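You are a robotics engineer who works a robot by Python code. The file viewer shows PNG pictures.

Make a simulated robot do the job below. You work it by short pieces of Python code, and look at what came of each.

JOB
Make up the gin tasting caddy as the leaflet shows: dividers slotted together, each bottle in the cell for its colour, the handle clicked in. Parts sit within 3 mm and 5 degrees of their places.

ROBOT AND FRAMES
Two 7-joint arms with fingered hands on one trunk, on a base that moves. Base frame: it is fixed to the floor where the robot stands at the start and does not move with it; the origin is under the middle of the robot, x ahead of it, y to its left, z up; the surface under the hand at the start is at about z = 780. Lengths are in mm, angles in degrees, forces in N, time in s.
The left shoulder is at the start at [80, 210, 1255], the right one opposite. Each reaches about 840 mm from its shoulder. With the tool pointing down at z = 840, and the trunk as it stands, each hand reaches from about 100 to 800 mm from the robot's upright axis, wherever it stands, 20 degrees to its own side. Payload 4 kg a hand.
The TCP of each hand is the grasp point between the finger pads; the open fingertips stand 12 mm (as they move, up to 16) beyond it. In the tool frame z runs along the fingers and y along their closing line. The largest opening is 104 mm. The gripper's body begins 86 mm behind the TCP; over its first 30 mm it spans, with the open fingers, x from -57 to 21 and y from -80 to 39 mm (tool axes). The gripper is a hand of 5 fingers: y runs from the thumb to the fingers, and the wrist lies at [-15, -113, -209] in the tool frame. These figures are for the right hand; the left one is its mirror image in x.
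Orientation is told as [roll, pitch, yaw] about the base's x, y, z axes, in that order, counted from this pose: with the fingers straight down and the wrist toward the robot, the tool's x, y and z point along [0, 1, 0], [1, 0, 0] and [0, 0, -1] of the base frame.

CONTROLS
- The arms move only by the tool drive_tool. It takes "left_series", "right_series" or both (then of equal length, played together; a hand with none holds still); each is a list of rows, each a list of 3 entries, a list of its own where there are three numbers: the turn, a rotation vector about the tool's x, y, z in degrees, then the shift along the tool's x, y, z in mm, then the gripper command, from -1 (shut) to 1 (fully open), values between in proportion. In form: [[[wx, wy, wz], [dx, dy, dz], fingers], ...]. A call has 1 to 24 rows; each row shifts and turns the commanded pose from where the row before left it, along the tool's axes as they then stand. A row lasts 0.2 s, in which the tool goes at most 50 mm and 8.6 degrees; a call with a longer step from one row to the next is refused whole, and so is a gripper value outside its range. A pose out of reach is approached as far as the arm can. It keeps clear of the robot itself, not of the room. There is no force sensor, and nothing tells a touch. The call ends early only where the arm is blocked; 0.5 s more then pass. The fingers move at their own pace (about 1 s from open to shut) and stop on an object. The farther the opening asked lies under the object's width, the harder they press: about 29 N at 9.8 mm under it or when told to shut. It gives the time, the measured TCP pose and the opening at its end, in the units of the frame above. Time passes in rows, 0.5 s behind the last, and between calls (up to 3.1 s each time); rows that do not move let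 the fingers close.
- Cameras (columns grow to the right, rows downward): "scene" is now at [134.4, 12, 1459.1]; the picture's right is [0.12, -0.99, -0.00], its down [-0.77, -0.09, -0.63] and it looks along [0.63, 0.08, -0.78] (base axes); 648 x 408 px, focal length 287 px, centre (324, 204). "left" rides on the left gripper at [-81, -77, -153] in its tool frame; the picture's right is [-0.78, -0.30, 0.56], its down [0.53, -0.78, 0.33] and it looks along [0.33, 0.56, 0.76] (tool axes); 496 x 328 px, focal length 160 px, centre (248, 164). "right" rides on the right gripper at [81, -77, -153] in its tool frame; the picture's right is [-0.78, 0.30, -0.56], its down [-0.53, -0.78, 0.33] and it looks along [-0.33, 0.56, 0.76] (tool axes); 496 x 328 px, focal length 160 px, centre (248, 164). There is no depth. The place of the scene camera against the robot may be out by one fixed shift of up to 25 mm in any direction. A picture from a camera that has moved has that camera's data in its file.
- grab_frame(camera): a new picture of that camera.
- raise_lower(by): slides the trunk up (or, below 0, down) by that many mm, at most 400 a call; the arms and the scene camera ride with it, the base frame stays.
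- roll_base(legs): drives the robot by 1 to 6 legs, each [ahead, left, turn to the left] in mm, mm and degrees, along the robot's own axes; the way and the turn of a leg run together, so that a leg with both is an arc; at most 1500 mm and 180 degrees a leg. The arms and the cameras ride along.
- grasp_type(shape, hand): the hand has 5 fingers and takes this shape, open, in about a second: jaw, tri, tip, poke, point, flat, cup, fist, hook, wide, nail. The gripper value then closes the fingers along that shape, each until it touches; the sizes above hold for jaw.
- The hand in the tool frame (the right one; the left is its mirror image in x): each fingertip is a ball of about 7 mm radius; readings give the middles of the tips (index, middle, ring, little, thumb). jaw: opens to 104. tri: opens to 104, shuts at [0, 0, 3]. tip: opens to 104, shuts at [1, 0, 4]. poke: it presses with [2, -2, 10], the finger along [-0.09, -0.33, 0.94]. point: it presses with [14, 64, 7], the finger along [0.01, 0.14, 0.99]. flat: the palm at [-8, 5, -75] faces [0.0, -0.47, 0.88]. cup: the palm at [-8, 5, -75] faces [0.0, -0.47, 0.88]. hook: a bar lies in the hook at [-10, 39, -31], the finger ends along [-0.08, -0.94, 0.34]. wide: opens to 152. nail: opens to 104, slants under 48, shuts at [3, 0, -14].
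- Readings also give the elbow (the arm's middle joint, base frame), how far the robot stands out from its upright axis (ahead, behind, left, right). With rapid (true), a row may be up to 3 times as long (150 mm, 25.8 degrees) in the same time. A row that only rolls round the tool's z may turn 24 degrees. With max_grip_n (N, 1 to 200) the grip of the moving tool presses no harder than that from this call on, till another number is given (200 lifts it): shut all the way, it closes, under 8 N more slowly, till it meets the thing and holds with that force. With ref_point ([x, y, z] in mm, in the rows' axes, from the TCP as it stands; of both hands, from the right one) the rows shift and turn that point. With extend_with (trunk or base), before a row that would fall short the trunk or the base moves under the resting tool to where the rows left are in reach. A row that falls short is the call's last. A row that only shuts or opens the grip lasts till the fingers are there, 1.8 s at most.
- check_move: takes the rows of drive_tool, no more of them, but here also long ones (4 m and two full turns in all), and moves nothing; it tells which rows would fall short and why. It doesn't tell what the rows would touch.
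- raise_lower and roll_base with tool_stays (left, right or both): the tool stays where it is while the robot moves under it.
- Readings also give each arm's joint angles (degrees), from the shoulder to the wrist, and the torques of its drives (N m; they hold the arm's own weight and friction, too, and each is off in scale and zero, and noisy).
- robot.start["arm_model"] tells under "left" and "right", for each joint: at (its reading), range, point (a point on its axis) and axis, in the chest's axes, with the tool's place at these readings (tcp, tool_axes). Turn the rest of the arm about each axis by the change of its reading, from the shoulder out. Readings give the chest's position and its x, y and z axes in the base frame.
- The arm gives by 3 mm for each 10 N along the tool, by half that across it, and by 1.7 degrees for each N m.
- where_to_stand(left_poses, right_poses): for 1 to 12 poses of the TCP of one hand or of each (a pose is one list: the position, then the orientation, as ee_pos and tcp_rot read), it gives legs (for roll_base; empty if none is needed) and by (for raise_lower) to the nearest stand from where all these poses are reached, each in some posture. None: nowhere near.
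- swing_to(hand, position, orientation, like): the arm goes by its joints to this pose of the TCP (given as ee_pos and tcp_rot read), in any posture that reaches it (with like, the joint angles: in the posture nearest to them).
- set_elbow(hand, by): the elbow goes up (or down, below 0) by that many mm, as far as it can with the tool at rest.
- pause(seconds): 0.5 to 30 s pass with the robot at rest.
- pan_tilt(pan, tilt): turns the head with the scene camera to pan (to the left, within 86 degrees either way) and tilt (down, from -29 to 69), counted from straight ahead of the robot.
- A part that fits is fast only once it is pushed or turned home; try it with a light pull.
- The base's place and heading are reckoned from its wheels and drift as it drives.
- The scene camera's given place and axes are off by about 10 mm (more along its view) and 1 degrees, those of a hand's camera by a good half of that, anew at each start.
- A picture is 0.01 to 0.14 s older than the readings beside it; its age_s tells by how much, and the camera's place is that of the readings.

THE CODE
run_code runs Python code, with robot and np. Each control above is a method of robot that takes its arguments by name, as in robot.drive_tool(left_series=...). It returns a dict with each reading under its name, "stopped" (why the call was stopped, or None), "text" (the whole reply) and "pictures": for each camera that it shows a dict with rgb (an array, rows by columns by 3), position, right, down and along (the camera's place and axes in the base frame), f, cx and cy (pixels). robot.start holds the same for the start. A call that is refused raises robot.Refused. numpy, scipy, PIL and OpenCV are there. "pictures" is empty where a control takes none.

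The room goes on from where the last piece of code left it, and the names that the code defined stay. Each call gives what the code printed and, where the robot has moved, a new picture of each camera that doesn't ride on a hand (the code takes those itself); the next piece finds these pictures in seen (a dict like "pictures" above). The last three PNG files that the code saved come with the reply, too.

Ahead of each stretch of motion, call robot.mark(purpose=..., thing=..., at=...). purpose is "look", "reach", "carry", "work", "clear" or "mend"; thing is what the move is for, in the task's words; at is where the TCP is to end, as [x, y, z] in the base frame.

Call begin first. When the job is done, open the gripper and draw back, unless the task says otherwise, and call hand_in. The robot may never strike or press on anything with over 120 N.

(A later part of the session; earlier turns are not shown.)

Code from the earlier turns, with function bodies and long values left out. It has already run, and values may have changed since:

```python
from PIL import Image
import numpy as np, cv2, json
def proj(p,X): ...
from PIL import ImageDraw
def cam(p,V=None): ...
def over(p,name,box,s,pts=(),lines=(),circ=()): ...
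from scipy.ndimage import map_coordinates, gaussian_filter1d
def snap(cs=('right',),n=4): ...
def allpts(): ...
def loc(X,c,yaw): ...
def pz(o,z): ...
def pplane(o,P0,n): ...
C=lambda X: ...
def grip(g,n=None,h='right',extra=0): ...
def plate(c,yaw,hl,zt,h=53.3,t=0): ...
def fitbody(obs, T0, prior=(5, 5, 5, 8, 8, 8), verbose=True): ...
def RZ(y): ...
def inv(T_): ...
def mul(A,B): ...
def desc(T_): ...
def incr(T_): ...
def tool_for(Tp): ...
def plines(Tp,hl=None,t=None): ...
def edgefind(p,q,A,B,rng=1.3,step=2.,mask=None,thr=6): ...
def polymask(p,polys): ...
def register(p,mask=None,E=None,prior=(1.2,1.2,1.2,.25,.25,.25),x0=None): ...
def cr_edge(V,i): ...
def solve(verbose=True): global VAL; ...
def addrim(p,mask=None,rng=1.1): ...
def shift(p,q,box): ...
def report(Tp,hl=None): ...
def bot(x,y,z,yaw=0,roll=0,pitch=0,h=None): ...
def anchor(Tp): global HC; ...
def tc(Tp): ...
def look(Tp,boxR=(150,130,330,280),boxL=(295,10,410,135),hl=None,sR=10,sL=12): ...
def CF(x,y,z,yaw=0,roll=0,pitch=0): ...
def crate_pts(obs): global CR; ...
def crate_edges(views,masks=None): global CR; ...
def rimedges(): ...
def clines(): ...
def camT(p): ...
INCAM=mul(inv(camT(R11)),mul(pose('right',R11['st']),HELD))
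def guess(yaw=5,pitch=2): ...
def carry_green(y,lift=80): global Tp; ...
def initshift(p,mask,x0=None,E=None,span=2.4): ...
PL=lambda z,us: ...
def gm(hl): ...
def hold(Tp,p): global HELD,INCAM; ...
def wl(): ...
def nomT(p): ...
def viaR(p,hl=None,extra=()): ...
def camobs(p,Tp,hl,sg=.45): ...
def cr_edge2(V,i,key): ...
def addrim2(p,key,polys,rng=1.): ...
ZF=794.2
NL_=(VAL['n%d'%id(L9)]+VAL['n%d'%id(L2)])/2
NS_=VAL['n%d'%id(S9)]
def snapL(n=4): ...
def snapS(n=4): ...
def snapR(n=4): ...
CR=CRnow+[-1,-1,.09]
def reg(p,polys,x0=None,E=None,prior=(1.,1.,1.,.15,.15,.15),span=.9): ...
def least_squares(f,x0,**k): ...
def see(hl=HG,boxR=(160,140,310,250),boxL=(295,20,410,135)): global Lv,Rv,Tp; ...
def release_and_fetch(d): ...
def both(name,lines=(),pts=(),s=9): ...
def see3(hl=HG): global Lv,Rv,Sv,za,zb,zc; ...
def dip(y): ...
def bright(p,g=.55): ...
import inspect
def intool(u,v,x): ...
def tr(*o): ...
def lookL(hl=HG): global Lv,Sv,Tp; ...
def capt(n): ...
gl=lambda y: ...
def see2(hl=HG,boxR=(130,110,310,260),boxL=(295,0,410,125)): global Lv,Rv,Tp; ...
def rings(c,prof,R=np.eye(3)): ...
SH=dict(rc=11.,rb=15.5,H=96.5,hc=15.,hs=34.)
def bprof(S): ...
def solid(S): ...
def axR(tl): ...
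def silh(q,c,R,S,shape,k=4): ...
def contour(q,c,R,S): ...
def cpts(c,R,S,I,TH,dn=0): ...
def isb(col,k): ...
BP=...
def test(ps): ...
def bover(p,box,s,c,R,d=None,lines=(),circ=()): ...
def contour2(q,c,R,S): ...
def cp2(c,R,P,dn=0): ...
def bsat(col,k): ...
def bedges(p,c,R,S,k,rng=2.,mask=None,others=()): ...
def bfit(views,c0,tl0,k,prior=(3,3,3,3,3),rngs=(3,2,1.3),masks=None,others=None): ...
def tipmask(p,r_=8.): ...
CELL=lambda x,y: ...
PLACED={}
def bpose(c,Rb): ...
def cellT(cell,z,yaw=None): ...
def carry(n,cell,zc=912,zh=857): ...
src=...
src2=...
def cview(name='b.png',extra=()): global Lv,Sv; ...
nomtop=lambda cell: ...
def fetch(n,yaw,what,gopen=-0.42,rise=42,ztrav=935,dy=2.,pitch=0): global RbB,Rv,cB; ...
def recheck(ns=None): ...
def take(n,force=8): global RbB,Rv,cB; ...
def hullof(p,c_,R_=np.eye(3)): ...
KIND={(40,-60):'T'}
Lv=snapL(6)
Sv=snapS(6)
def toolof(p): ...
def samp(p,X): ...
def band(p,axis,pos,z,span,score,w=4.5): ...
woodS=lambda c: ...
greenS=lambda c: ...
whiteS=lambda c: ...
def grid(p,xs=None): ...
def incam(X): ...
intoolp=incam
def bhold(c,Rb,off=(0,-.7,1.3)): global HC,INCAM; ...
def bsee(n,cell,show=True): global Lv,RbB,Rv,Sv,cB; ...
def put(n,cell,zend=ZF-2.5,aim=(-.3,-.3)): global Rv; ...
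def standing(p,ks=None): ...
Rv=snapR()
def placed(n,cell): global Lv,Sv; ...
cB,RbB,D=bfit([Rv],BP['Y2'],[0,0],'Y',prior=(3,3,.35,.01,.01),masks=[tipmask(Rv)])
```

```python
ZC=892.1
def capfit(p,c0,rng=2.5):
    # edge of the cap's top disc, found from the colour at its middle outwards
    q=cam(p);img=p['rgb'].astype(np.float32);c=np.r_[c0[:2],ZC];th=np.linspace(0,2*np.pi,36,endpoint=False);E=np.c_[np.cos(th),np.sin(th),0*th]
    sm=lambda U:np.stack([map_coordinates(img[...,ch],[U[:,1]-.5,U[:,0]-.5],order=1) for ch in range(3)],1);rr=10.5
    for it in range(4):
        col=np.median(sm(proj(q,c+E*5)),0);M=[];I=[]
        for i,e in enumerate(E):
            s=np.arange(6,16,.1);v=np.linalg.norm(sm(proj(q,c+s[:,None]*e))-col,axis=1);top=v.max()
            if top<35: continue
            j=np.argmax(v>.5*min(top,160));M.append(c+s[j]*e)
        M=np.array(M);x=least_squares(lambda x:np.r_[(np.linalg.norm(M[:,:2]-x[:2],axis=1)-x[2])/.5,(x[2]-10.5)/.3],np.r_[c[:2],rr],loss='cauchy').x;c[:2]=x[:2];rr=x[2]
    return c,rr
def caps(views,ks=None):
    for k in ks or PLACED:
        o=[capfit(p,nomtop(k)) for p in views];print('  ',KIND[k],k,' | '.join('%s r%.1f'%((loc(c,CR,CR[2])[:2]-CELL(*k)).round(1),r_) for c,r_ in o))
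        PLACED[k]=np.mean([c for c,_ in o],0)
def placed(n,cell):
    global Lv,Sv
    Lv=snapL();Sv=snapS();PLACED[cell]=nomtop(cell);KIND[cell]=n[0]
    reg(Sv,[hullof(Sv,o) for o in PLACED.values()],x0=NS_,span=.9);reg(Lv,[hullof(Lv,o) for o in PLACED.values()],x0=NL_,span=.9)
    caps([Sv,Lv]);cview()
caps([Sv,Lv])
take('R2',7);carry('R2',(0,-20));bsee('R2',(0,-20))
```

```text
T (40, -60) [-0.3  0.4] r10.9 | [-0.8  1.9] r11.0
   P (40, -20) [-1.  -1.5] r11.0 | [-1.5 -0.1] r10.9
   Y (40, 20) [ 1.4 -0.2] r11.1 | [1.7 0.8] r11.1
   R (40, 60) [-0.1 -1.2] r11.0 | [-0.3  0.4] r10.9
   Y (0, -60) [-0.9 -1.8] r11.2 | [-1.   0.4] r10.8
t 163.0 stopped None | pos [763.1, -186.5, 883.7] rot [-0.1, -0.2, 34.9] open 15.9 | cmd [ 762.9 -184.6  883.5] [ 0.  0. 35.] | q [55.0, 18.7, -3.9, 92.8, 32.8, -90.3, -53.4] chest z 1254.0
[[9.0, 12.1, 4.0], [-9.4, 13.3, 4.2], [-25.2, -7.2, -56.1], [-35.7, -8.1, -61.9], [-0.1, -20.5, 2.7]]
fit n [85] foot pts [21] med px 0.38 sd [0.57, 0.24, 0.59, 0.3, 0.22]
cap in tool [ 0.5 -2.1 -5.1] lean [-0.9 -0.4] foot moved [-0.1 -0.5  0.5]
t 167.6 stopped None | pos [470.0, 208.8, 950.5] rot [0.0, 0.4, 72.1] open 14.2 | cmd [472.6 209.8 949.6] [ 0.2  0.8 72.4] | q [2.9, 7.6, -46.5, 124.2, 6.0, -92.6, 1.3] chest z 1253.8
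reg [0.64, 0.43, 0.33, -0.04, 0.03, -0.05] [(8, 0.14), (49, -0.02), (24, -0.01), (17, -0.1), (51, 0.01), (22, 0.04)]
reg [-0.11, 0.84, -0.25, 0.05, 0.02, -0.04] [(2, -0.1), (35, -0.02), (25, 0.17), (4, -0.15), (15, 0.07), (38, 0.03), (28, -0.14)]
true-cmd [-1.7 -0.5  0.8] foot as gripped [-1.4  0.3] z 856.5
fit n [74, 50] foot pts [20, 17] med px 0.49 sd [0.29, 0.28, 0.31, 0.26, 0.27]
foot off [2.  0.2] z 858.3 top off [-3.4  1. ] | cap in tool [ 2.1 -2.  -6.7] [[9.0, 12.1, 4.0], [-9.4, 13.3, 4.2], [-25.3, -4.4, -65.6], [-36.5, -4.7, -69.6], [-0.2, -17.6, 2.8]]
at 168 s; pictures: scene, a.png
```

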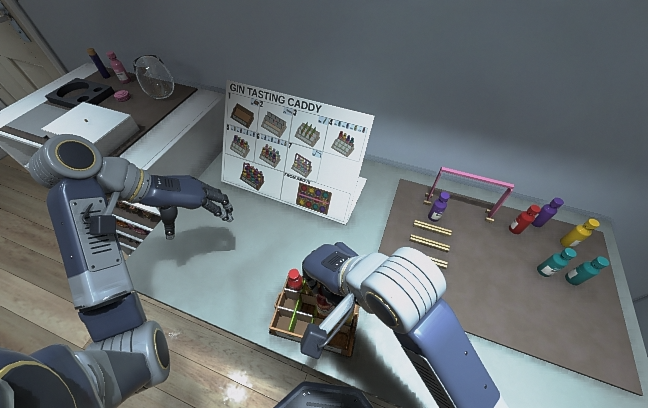

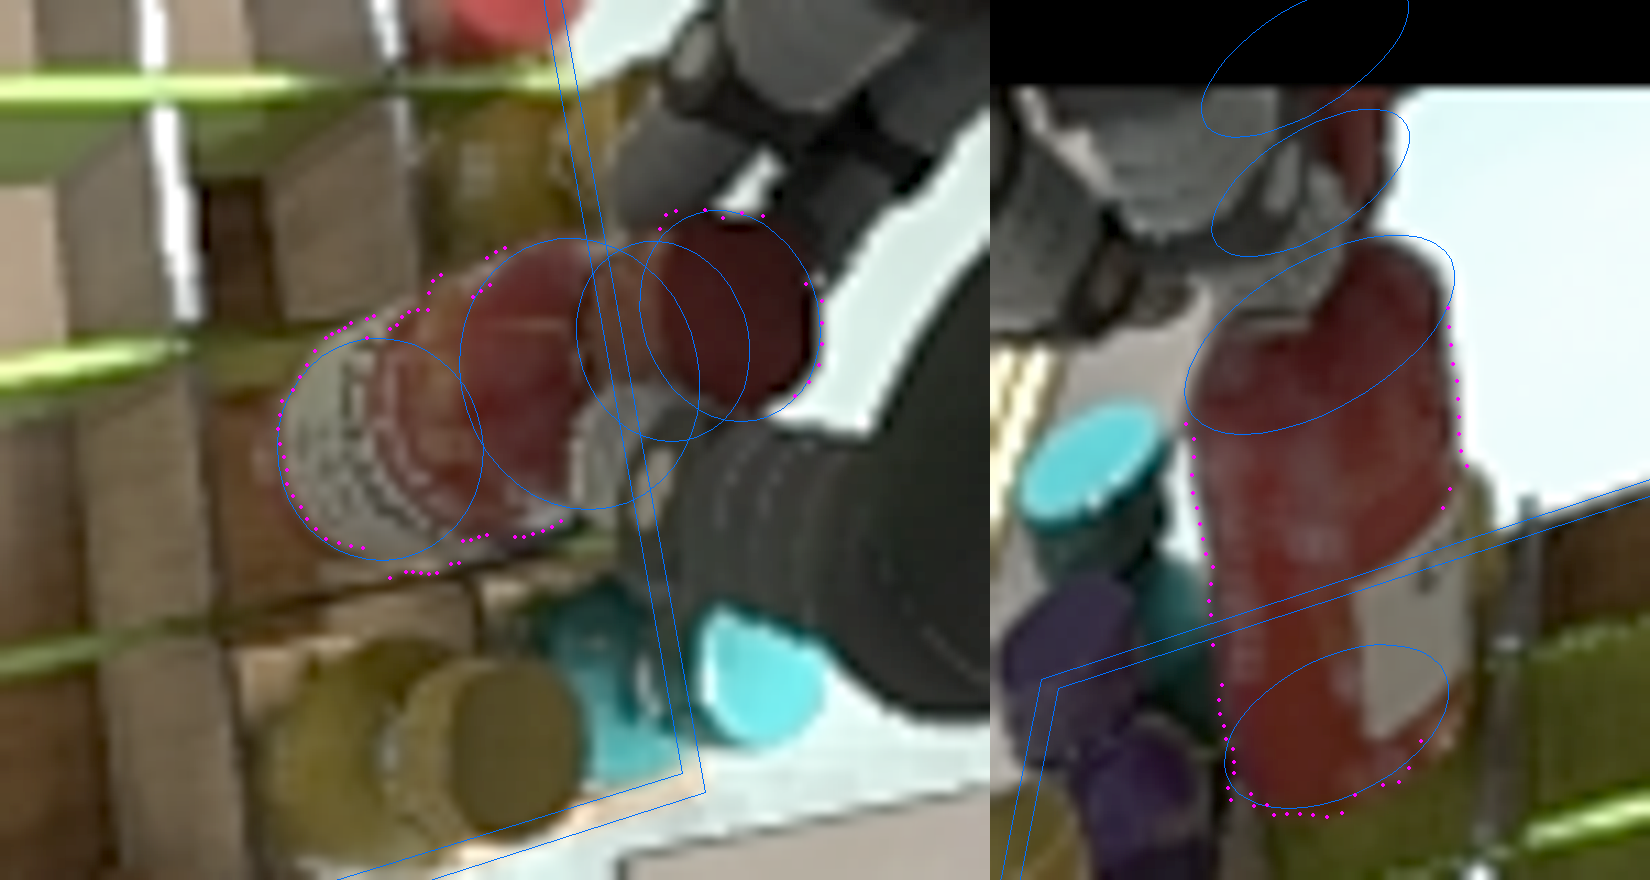

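```python
exec(src.replace("(np.abs(s)<1.)&(g>18)","(np.abs(s)<.9)&(g>18)&(P[j,2]==0)"))
def brefit(n,cell,rngs=(1.6,1.3,1.3),prior=(1.,1.,.6,1.2,1.2),shift=(0,0)):
    global cB,RbB
    Tb=mul(camT(Rv),INCAM);c=Tb[0]+Tb[1][:,2]*SH['H'];same=[v for k,v in PLACED.items() if KIND[k]==n[0]]
    tl=np.degrees(Tb[1][:2,2]-(RZ(CR[2])@[*shift,0])[:2]/SH['H'])
    if rngs: cB,RbB,D=bfit([Rv,Lv],c,tl,n[0],prior=prior,rngs=rngs,masks=[tipmask(Rv),None],others=[same,same])
    else: cB,RbB,D=c,axR(tl),[None,None]
    f=loc(cB-RbB[:,2]*SH['H'],CR,CR[2]);t=loc(cB,CR,CR[2])
    print('foot off',(f[:2]-CELL(*cell)).round(1),'z %.1f'%f[2],'top off',(t[:2]-CELL(*cell)).round(1),'| cap in tool',intoolp(cB))
    u=proj(cam(Lv),[cB-RbB[:,2]*50])[0].astype(int);ims=[]
    for p,box,d in((Rv,(195,165,275,240),D[0]),(Lv,(u[0]-28,u[1]-35,u[0]+28,u[1]+40),D[1])):
        im=over(p,None,box,13);im=Image.fromarray(np.uint8(255*(np.array(im)/255.)**.7));dr=ImageDraw.Draw(im)
        for w in proj(cam(p),cp2(cB,RbB,contour2(cam(p),cB,RbB,SH))): x_,y_=(w-box[:2])*13;dr.ellipse([x_-2,y_-2,x_+2,y_+2],fill=(0,90,255))
        if d is not None:
            for w in d[3]: x_,y_=(w-box[:2])*13;dr.ellipse([x_-1.5,y_-1.5,x_+1.5,y_+1.5],fill=(255,0,255))
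        ims.append(np.array(im))
    Image.fromarray(np.hstack(ims)).save('a.png')
exec(src2.replace("free=(rng<1.5 and p is views[0])","free=(rng<1.5)"))
brefit('R2',(0,-20))
```

```text
fit n [57, 60] foot pts [0, 14] med px 0.44 sd [0.26, 0.27, 0.23, 0.27, 0.28]
foot off [-0.  -0.9] z 856.5 top off [-1.7  1.4] | cap in tool [ 0.9 -0.7 -5.1]
at 168 s; pictures: a.png
```

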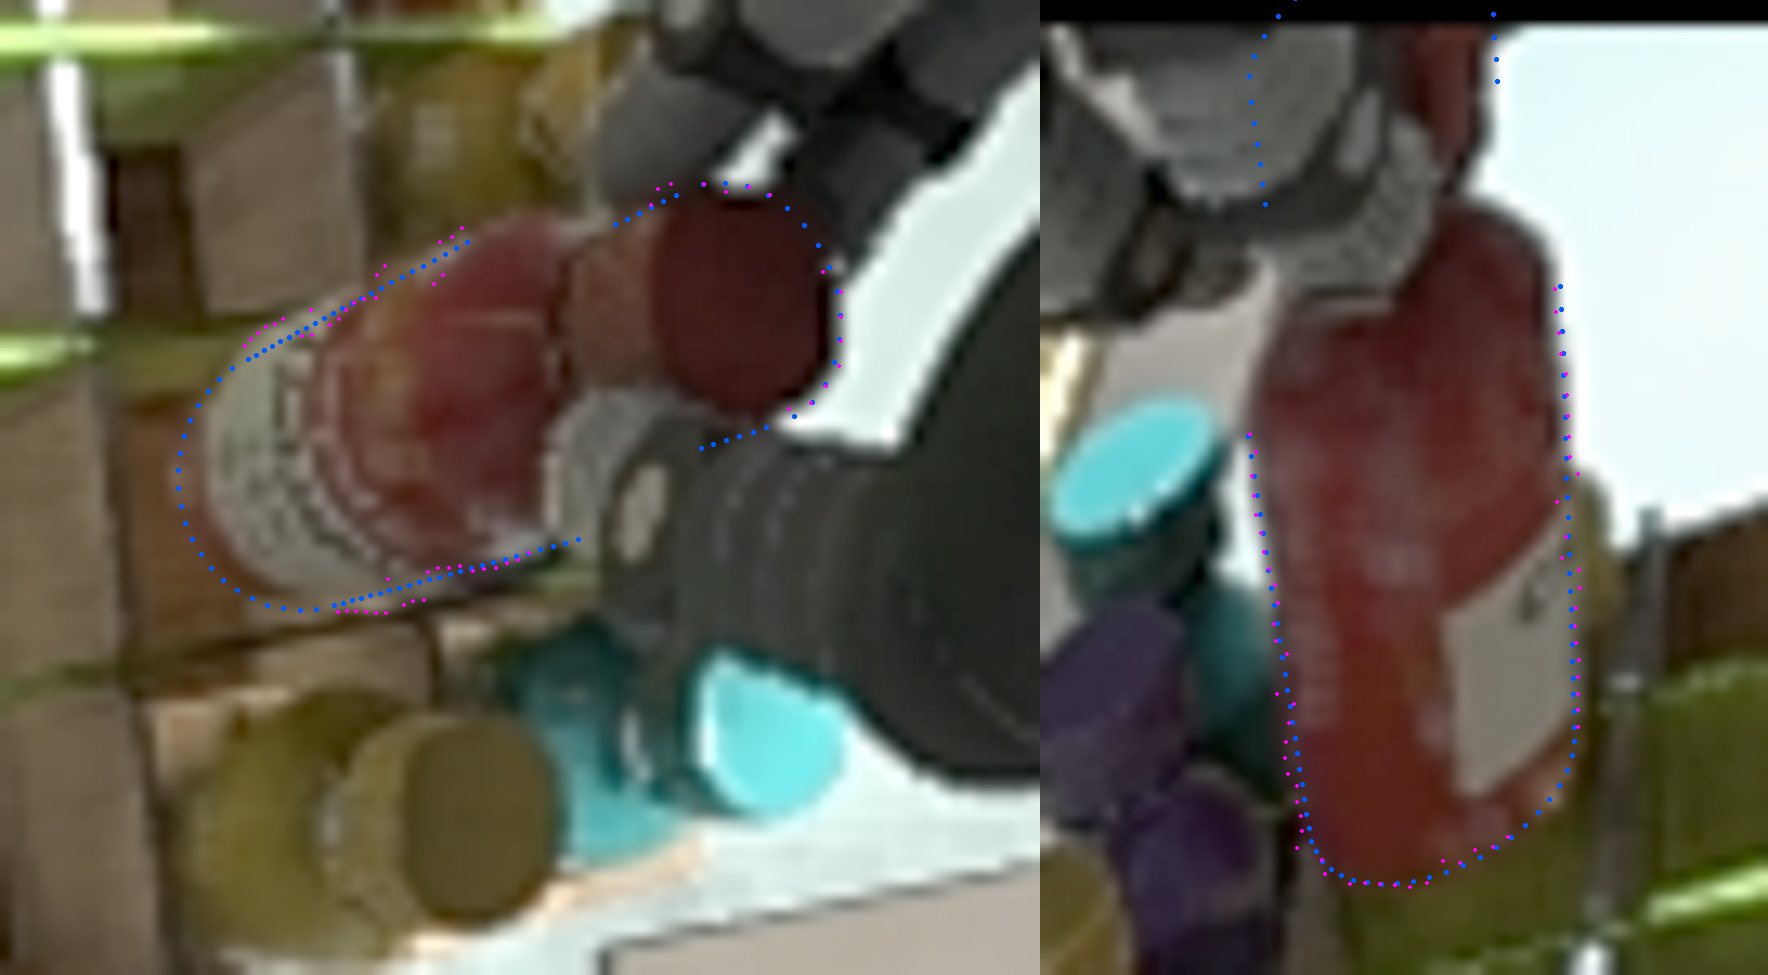

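```python
put('R2',(0,-20),aim=(0,0));recheck()
```

```text
t 169.5 stopped None | pos [472.9, 208.1, 887.7] rot [1.1, -0.5, 72.2] open 13.6 | cmd [472.9 208.7 884.3] [ 1.5 -0.1 72.3] | q [6.4, -6.3, -42.7, 118.0, 3.6, -76.6, -10.6] chest z 1253.8
reg [-0.09, 0.82, 0.7, -0.21, 0.02, 0.03] [(12, 0.01), (61, -0.0), (25, 0.03), (25, 0.01), (59, 0.01), (30, -0.22)]
set down at [-0.  -0.8] z 793.1 [[9.2, 12.0, 5.2], [-9.4, 13.3, 4.2], [-24.6, -3.6, -64.5], [-36.5, -4.7, -69.6], [1.0, -17.4, 2.4]]
T2:78/0.1 T3:87/0.1 R3:71/0.1 P2:71/0.1 Y3:72/0.2 P3:82/0.1
at 169 s; pictures: scene, b.png, a.png
```

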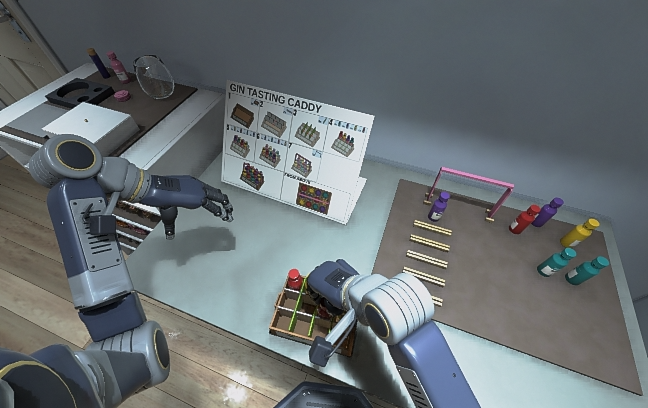

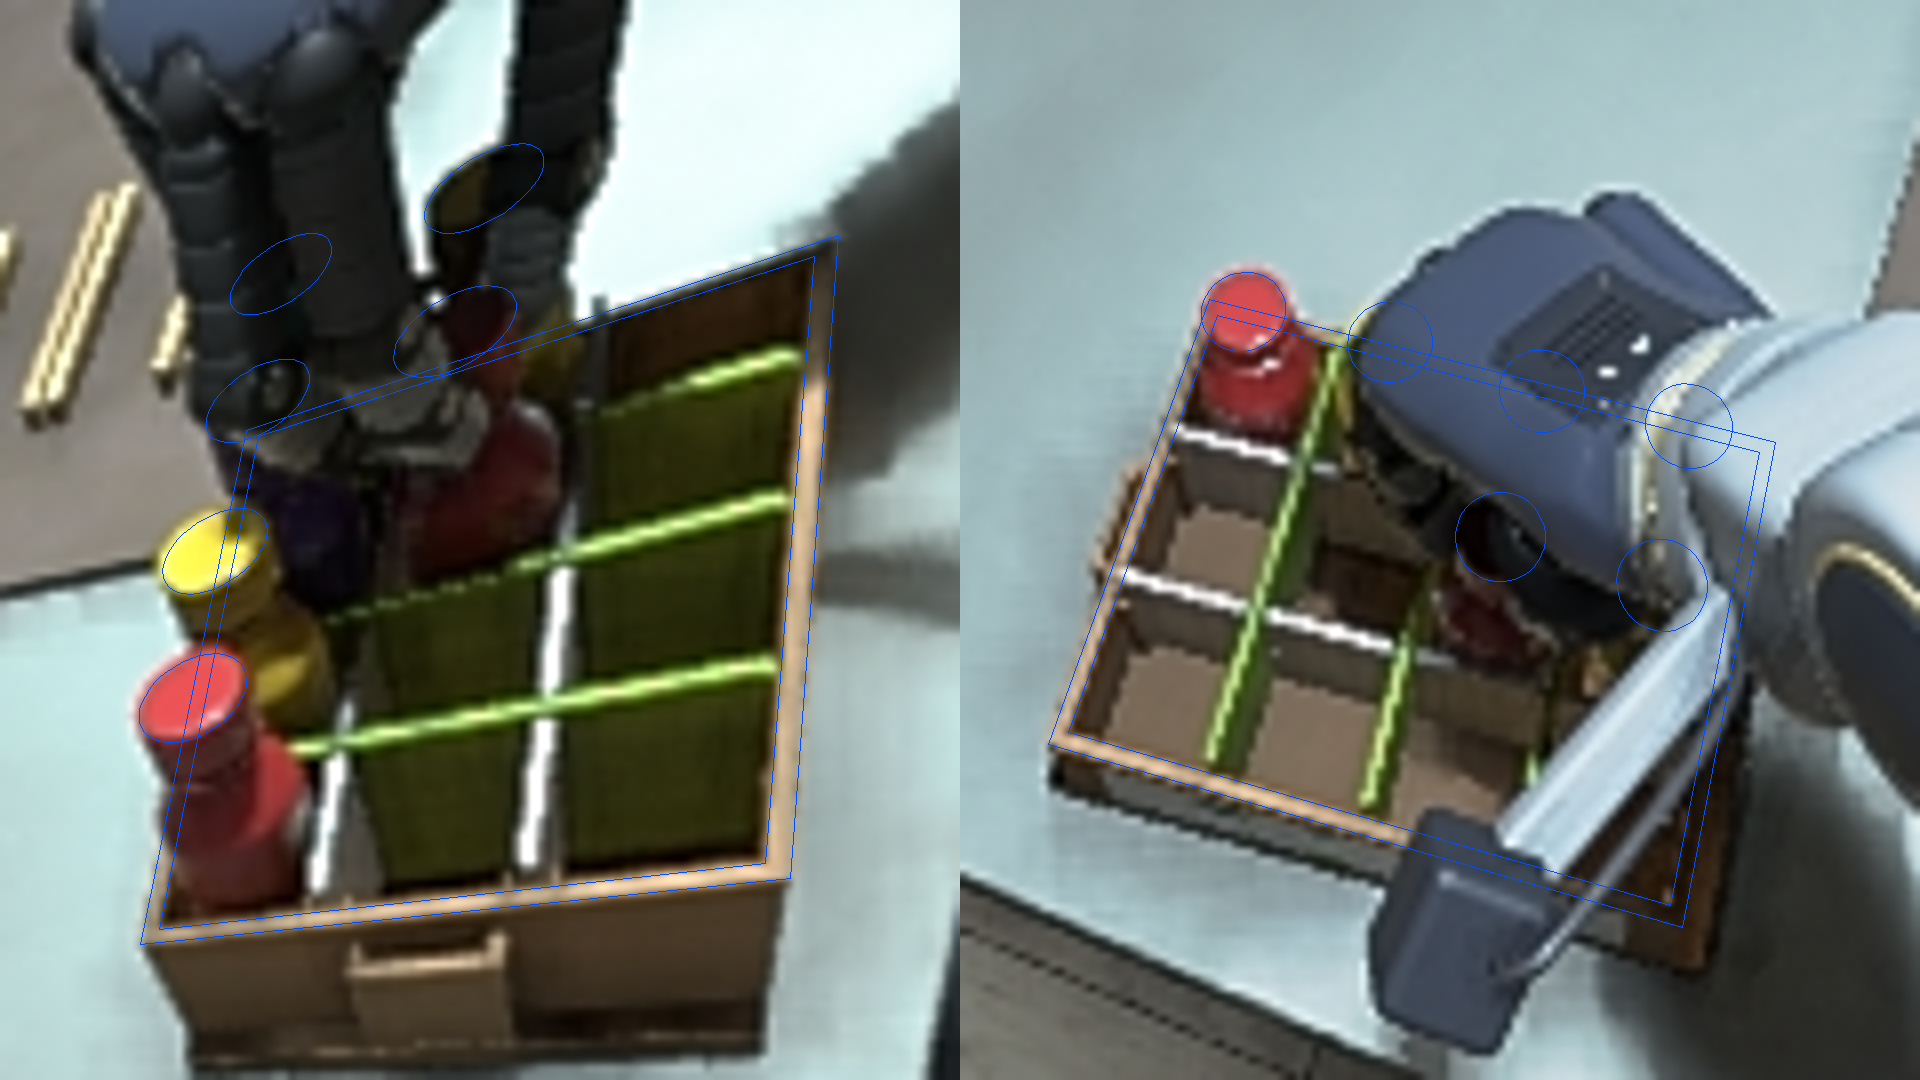

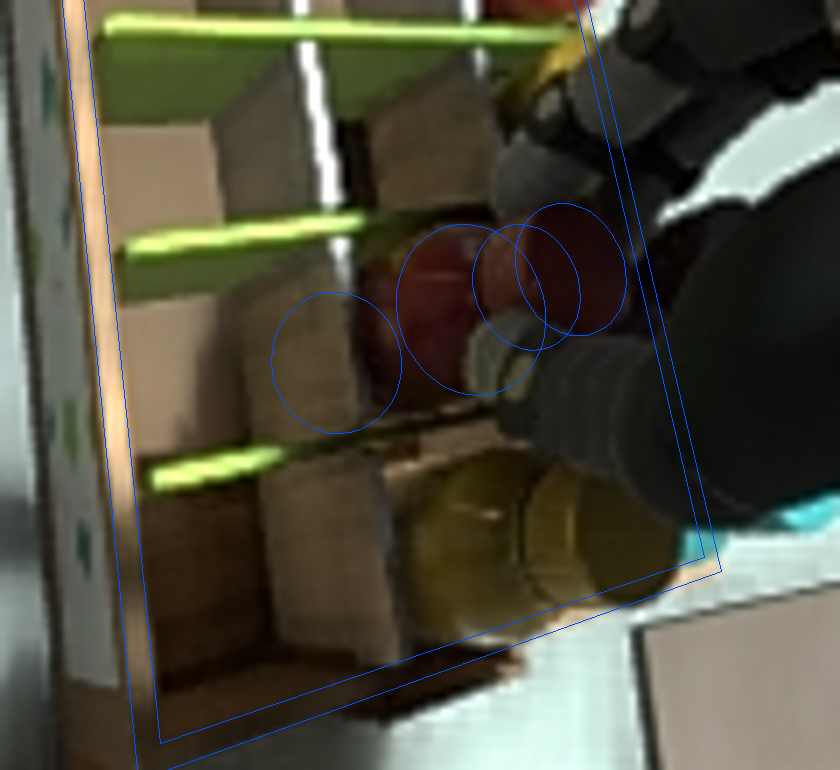

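```python
fetch('T2',25,'red bottle',dy=0.5);placed('R2',(0,-20))
```

```text
t 171.0 stopped None | pos [472.2, 206.9, 885.6] rot [1.1, -0.4, 72.2] open 30.1 | cmd [472.9 208.7 884.3] [ 1.5 -0.1 72.3] | q [6.3, -6.4, -42.7, 117.8, 3.5, -76.4, -10.6] chest z 1253.8
[[9.4, 22.0, 4.0], [-8.8, 22.4, 4.2], [-24.5, -5.7, -57.9], [-37.4, -8.2, -63.2], [1.1, -22.8, 3.0]]
t 175.8 stopped None | pos [856.4, -193.0, 884.6] rot [0.0, -0.1, 25.1] open 37.3 | cmd [ 856.7 -192.1  883.5] [ 0.  0. 25.] | q [47.6, 31.6, -2.5, 75.3, 26.8, -79.3, -42.7] chest z 1254.8
fit n [71] foot pts [5] med px 0.28 sd [0.31, 0.14, 0.24, 0.01, 0.0]
moved [-0.6 -1.2  0.1] cap in tool [ 0.5  0.5 -3.1]
reg [0.18, 0.14, -0.19, -0.06, 0.04, -0.01] [(8, -0.17), (39, -0.1), (19, 0.02), (2, -0.1), (15, 0.09), (41, 0.1), (17, 0.12)]
reg [0.12, -0.28, 0.17, 0.01, 0.01, -0.03] [(2, -0.06), (14, 0.0), (38, 0.11), (25, 0.2), (4, -0.16), (2, 0.25), (37, -0.19), (29, -0.19)]
   T (40, -60) [-0.3 -0.1] r10.9 | [-0.7  1.4] r11.0
   P (40, -20) [-1.  -1.9] r11.0 | [-1.4 -0.6] r10.9
   Y (40, 20) [ 1.5 -0.7] r11.1 | [1.8 0.5] r11.0
   R (40, 60) [ 0.1 -1.7] r11.0 | [-0.2  0. ] r10.9
   Y (0, -60) [-0.8 -2.3] r11.2 | [-0.9 -0.2] r10.7
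   R (0, -20) [-2.1 -1.1] r10.9 | [-2.1  0.8] r10.7
at 176 s; pictures: scene, a.png, b.png
```

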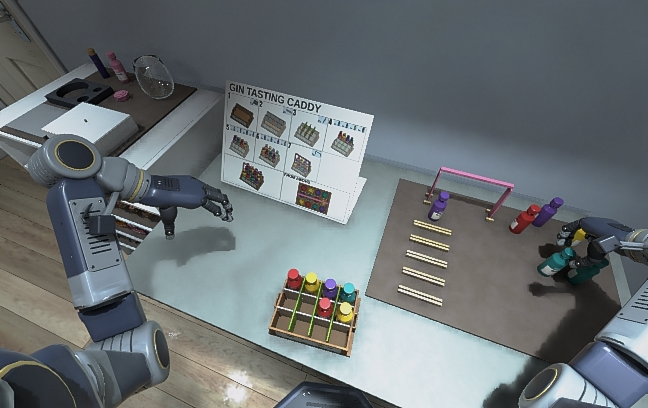

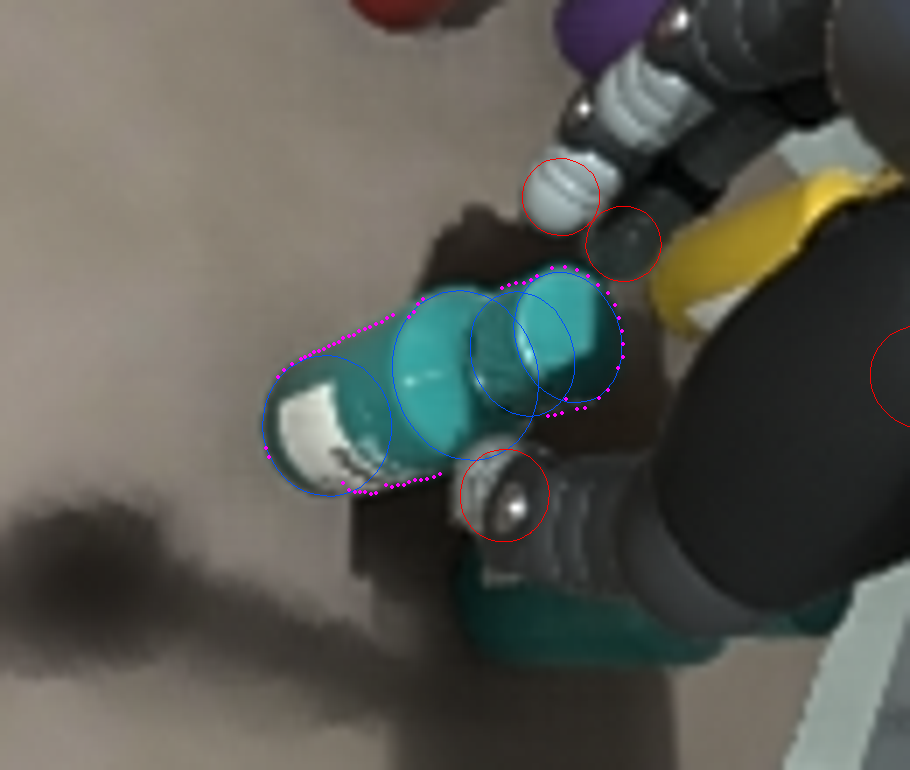

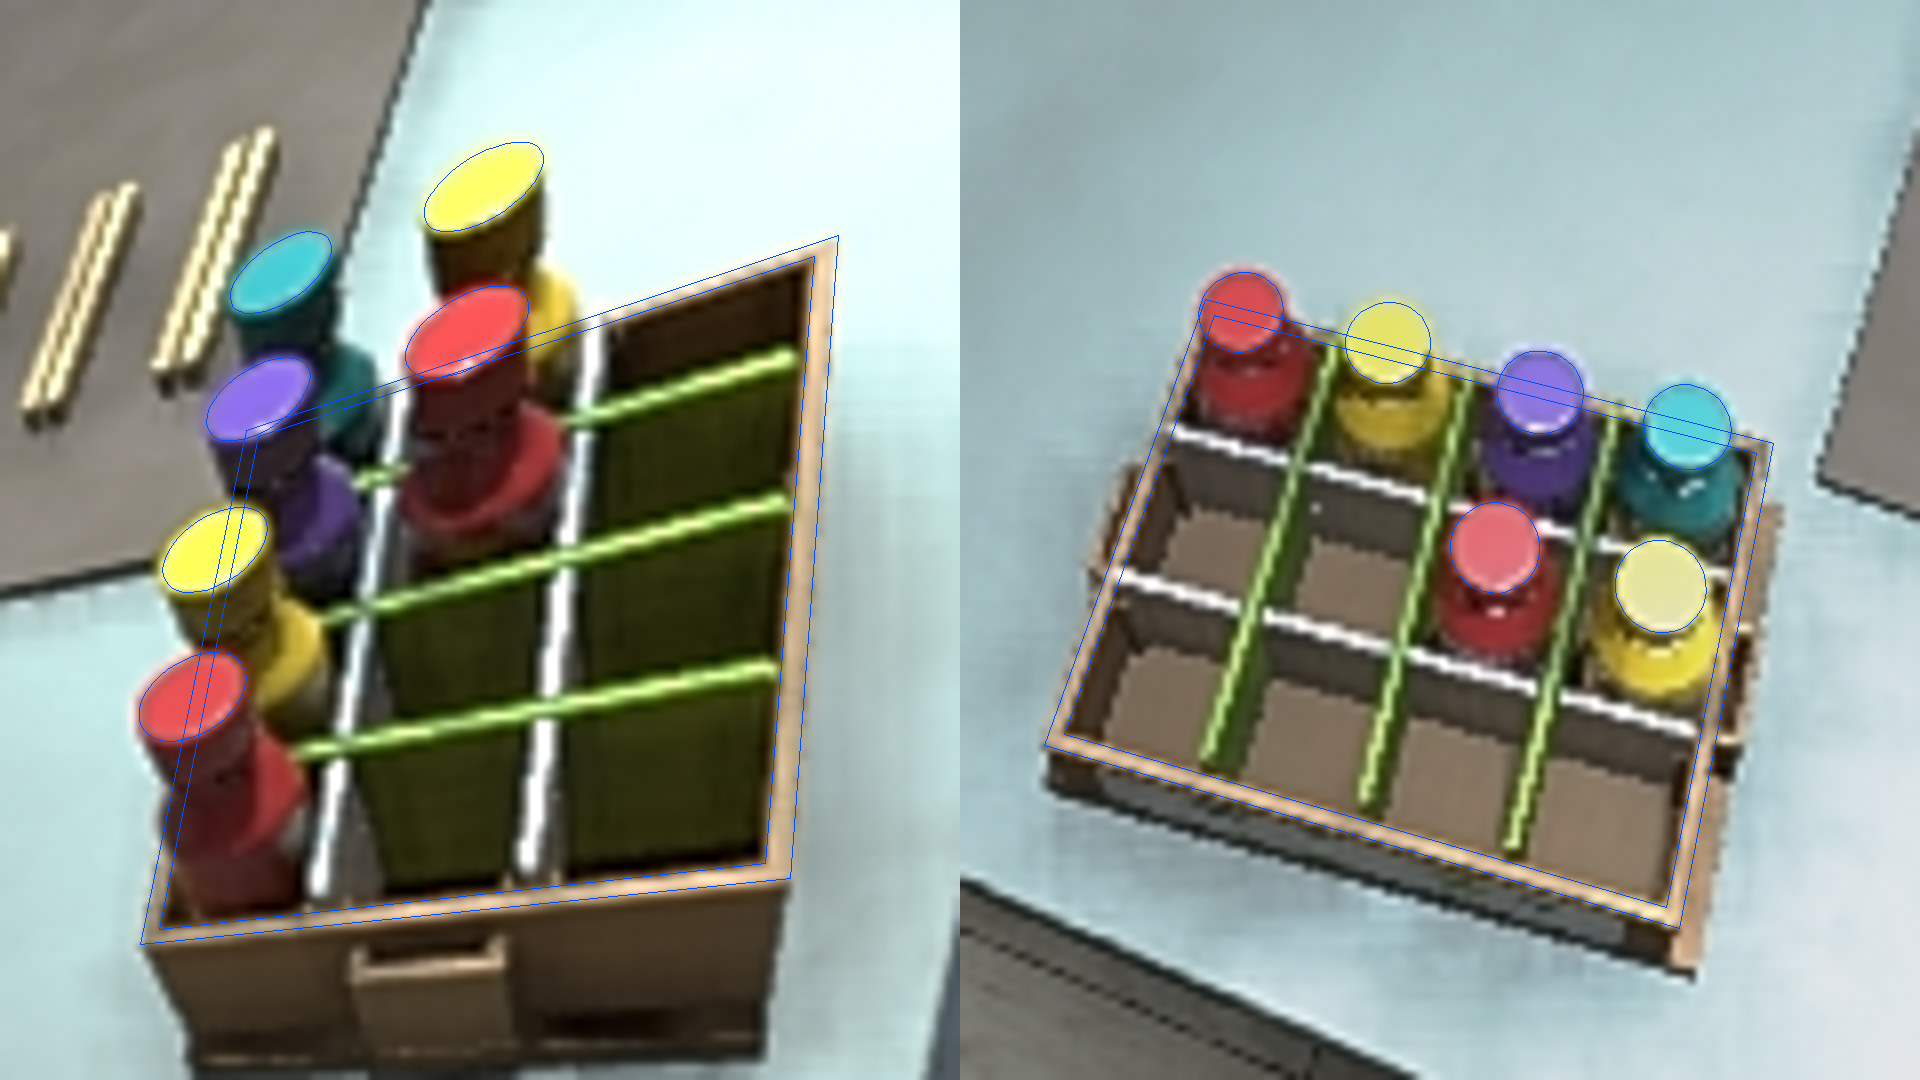

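```python
ZC=891.2
take('T2',7);carry('T2',(0,20));bsee('T2',(0,20),show=False);brefit('T2',(0,20),rngs=(2,1.3,1.3))
```

```text
t 177.1 stopped None | pos [856.1, -193.1, 884.6] rot [0.0, -0.1, 25.1] open 17.2 | cmd [ 856.7 -192.1  883.5] [ 0.  0. 25.] | q [47.7, 31.5, -2.5, 75.3, 26.8, -79.3, -42.7] chest z 1254.8
[[8.1, 13.5, 4.5], [-7.9, 15.4, 3.8], [-25.1, -6.0, -54.8], [-37.3, -8.0, -61.9], [-0.5, -19.6, 3.3]]
fit n [62] foot pts [4] med px 0.30 sd [0.4, 0.3, 0.29, 0.52, 0.28]
cap in tool [ 0.3 -0.2 -3.2] lean [ 0.2 -0.5] foot moved [-1.1  0.3  0.1]
t 182.5 stopped None | pos [459.4, 243.1, 954.6] rot [-0.7, -0.6, 72.6] open 17.0 | cmd [459.9 246.2 951.5] [-0.5 -0.2 72.5] | q [-6.2, 13.9, -45.0, 119.3, 4.8, -91.6, 8.7] chest z 1254.5
reg [-0.05, 1.48, 0.44, -0.02, 0.01, -0.07] [(1, 0.11), (14, -0.08), (49, 0.18), (18, -0.1), (20, 0.07), (55, -0.21), (25, 0.1)]
reg [-0.11, 0.8, -0.15, 0.09, 0.03, 0.0] [(2, -0.2), (35, -0.02), (25, 0.25), (4, -0.1), (15, 0.09), (39, 0.0), (28, -0.15)]
true-cmd [-1.2 -3.1  2.3] foot as gripped [-0.9 -2.4] z 858.0
fit n [55, 43] foot pts [0, 11] med px 0.60 sd [0.28, 0.26, 0.22, 0.27, 0.24]
foot off [ 1.8 -1.1] z 858.1 top off [-0.6 -2.6] | cap in tool [-0.6  0.5 -3.3] [[8.5, 13.5, 2.6], [-9.0, 13.4, 2.5], [-25.6, -3.3, -64.9], [-37.8, -4.7, -70.0], [0.2, -17.0, 3.5]]
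fit n [55, 43] foot pts [0, 11] med px 0.58 sd [0.28, 0.25, 0.19, 0.27, 0.24]
foot off [ 1.7 -1.1] z 858.1 top off [-0.6 -2.6] | cap in tool [-0.6  0.5 -3.3]
at 182 s; pictures: scene, a.png
```

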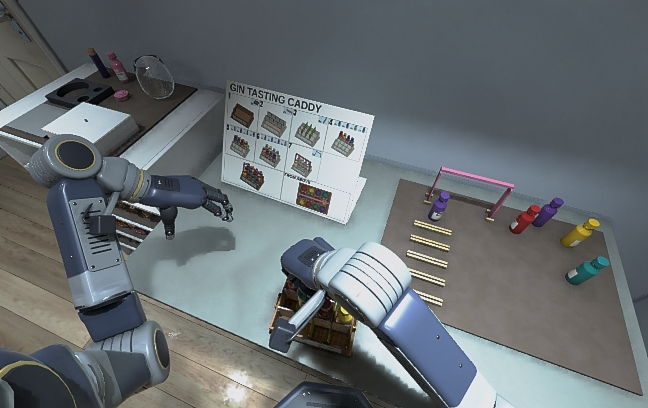

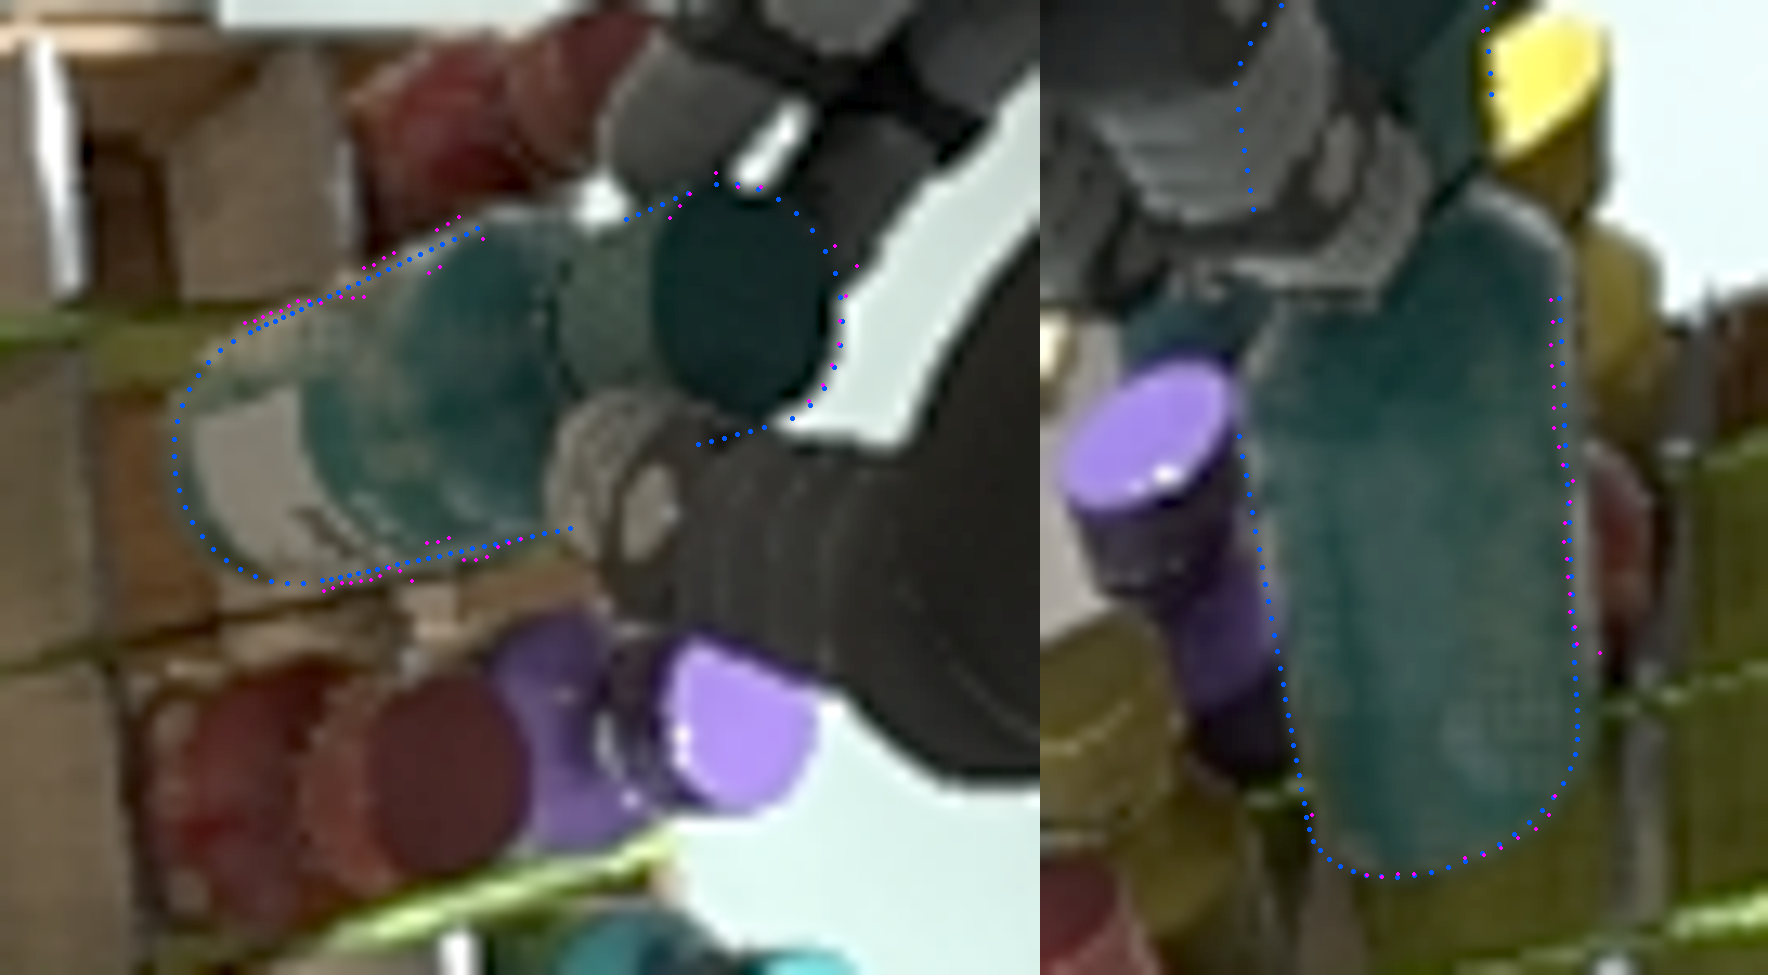

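```python
brefit('T2',(0,20),rngs=None,shift=(1.4,1.0));import shutil;shutil.copy('a.png','c.png')
put('T2',(0,20),aim=(.2,.6),zend=ZF-2.2);recheck()
```

```text
foot off [ 0.5 -1.4] z 858.0 top off [-1.7 -2.7] | cap in tool [ 0.3 -0.2 -3.2]
t 184.1 stopped None | pos [459.7, 245.5, 887.1] rot [-0.2, 0.3, 72.5] open 17.0 | cmd [460.3 247.2 886.5] [-0.1  0.8 72.6] | q [-3.2, 3.5, -44.5, 112.2, 1.1, -77.9, 2.1] chest z 1254.5
reg [1.13, 0.48, 0.69, -0.07, 0.06, 0.07] [(18, -0.17), (54, -0.01), (26, -0.1), (20, 0.12), (48, -0.01), (32, 0.1)]
set down at [ 0.4 -0.3] z 792.3 [[8.5, 13.5, 2.6], [-9.0, 13.4, 2.5], [-25.6, -3.3, -64.9], [-37.8, -4.7, -70.0], [0.2, -17.0, 3.5]]
T3:84/0.2 R3:71/0.1 P2:71/0.1 Y3:80/0.2 P3:80/0.1
at 184 s; pictures: scene, c.png, b.png, a.png
```

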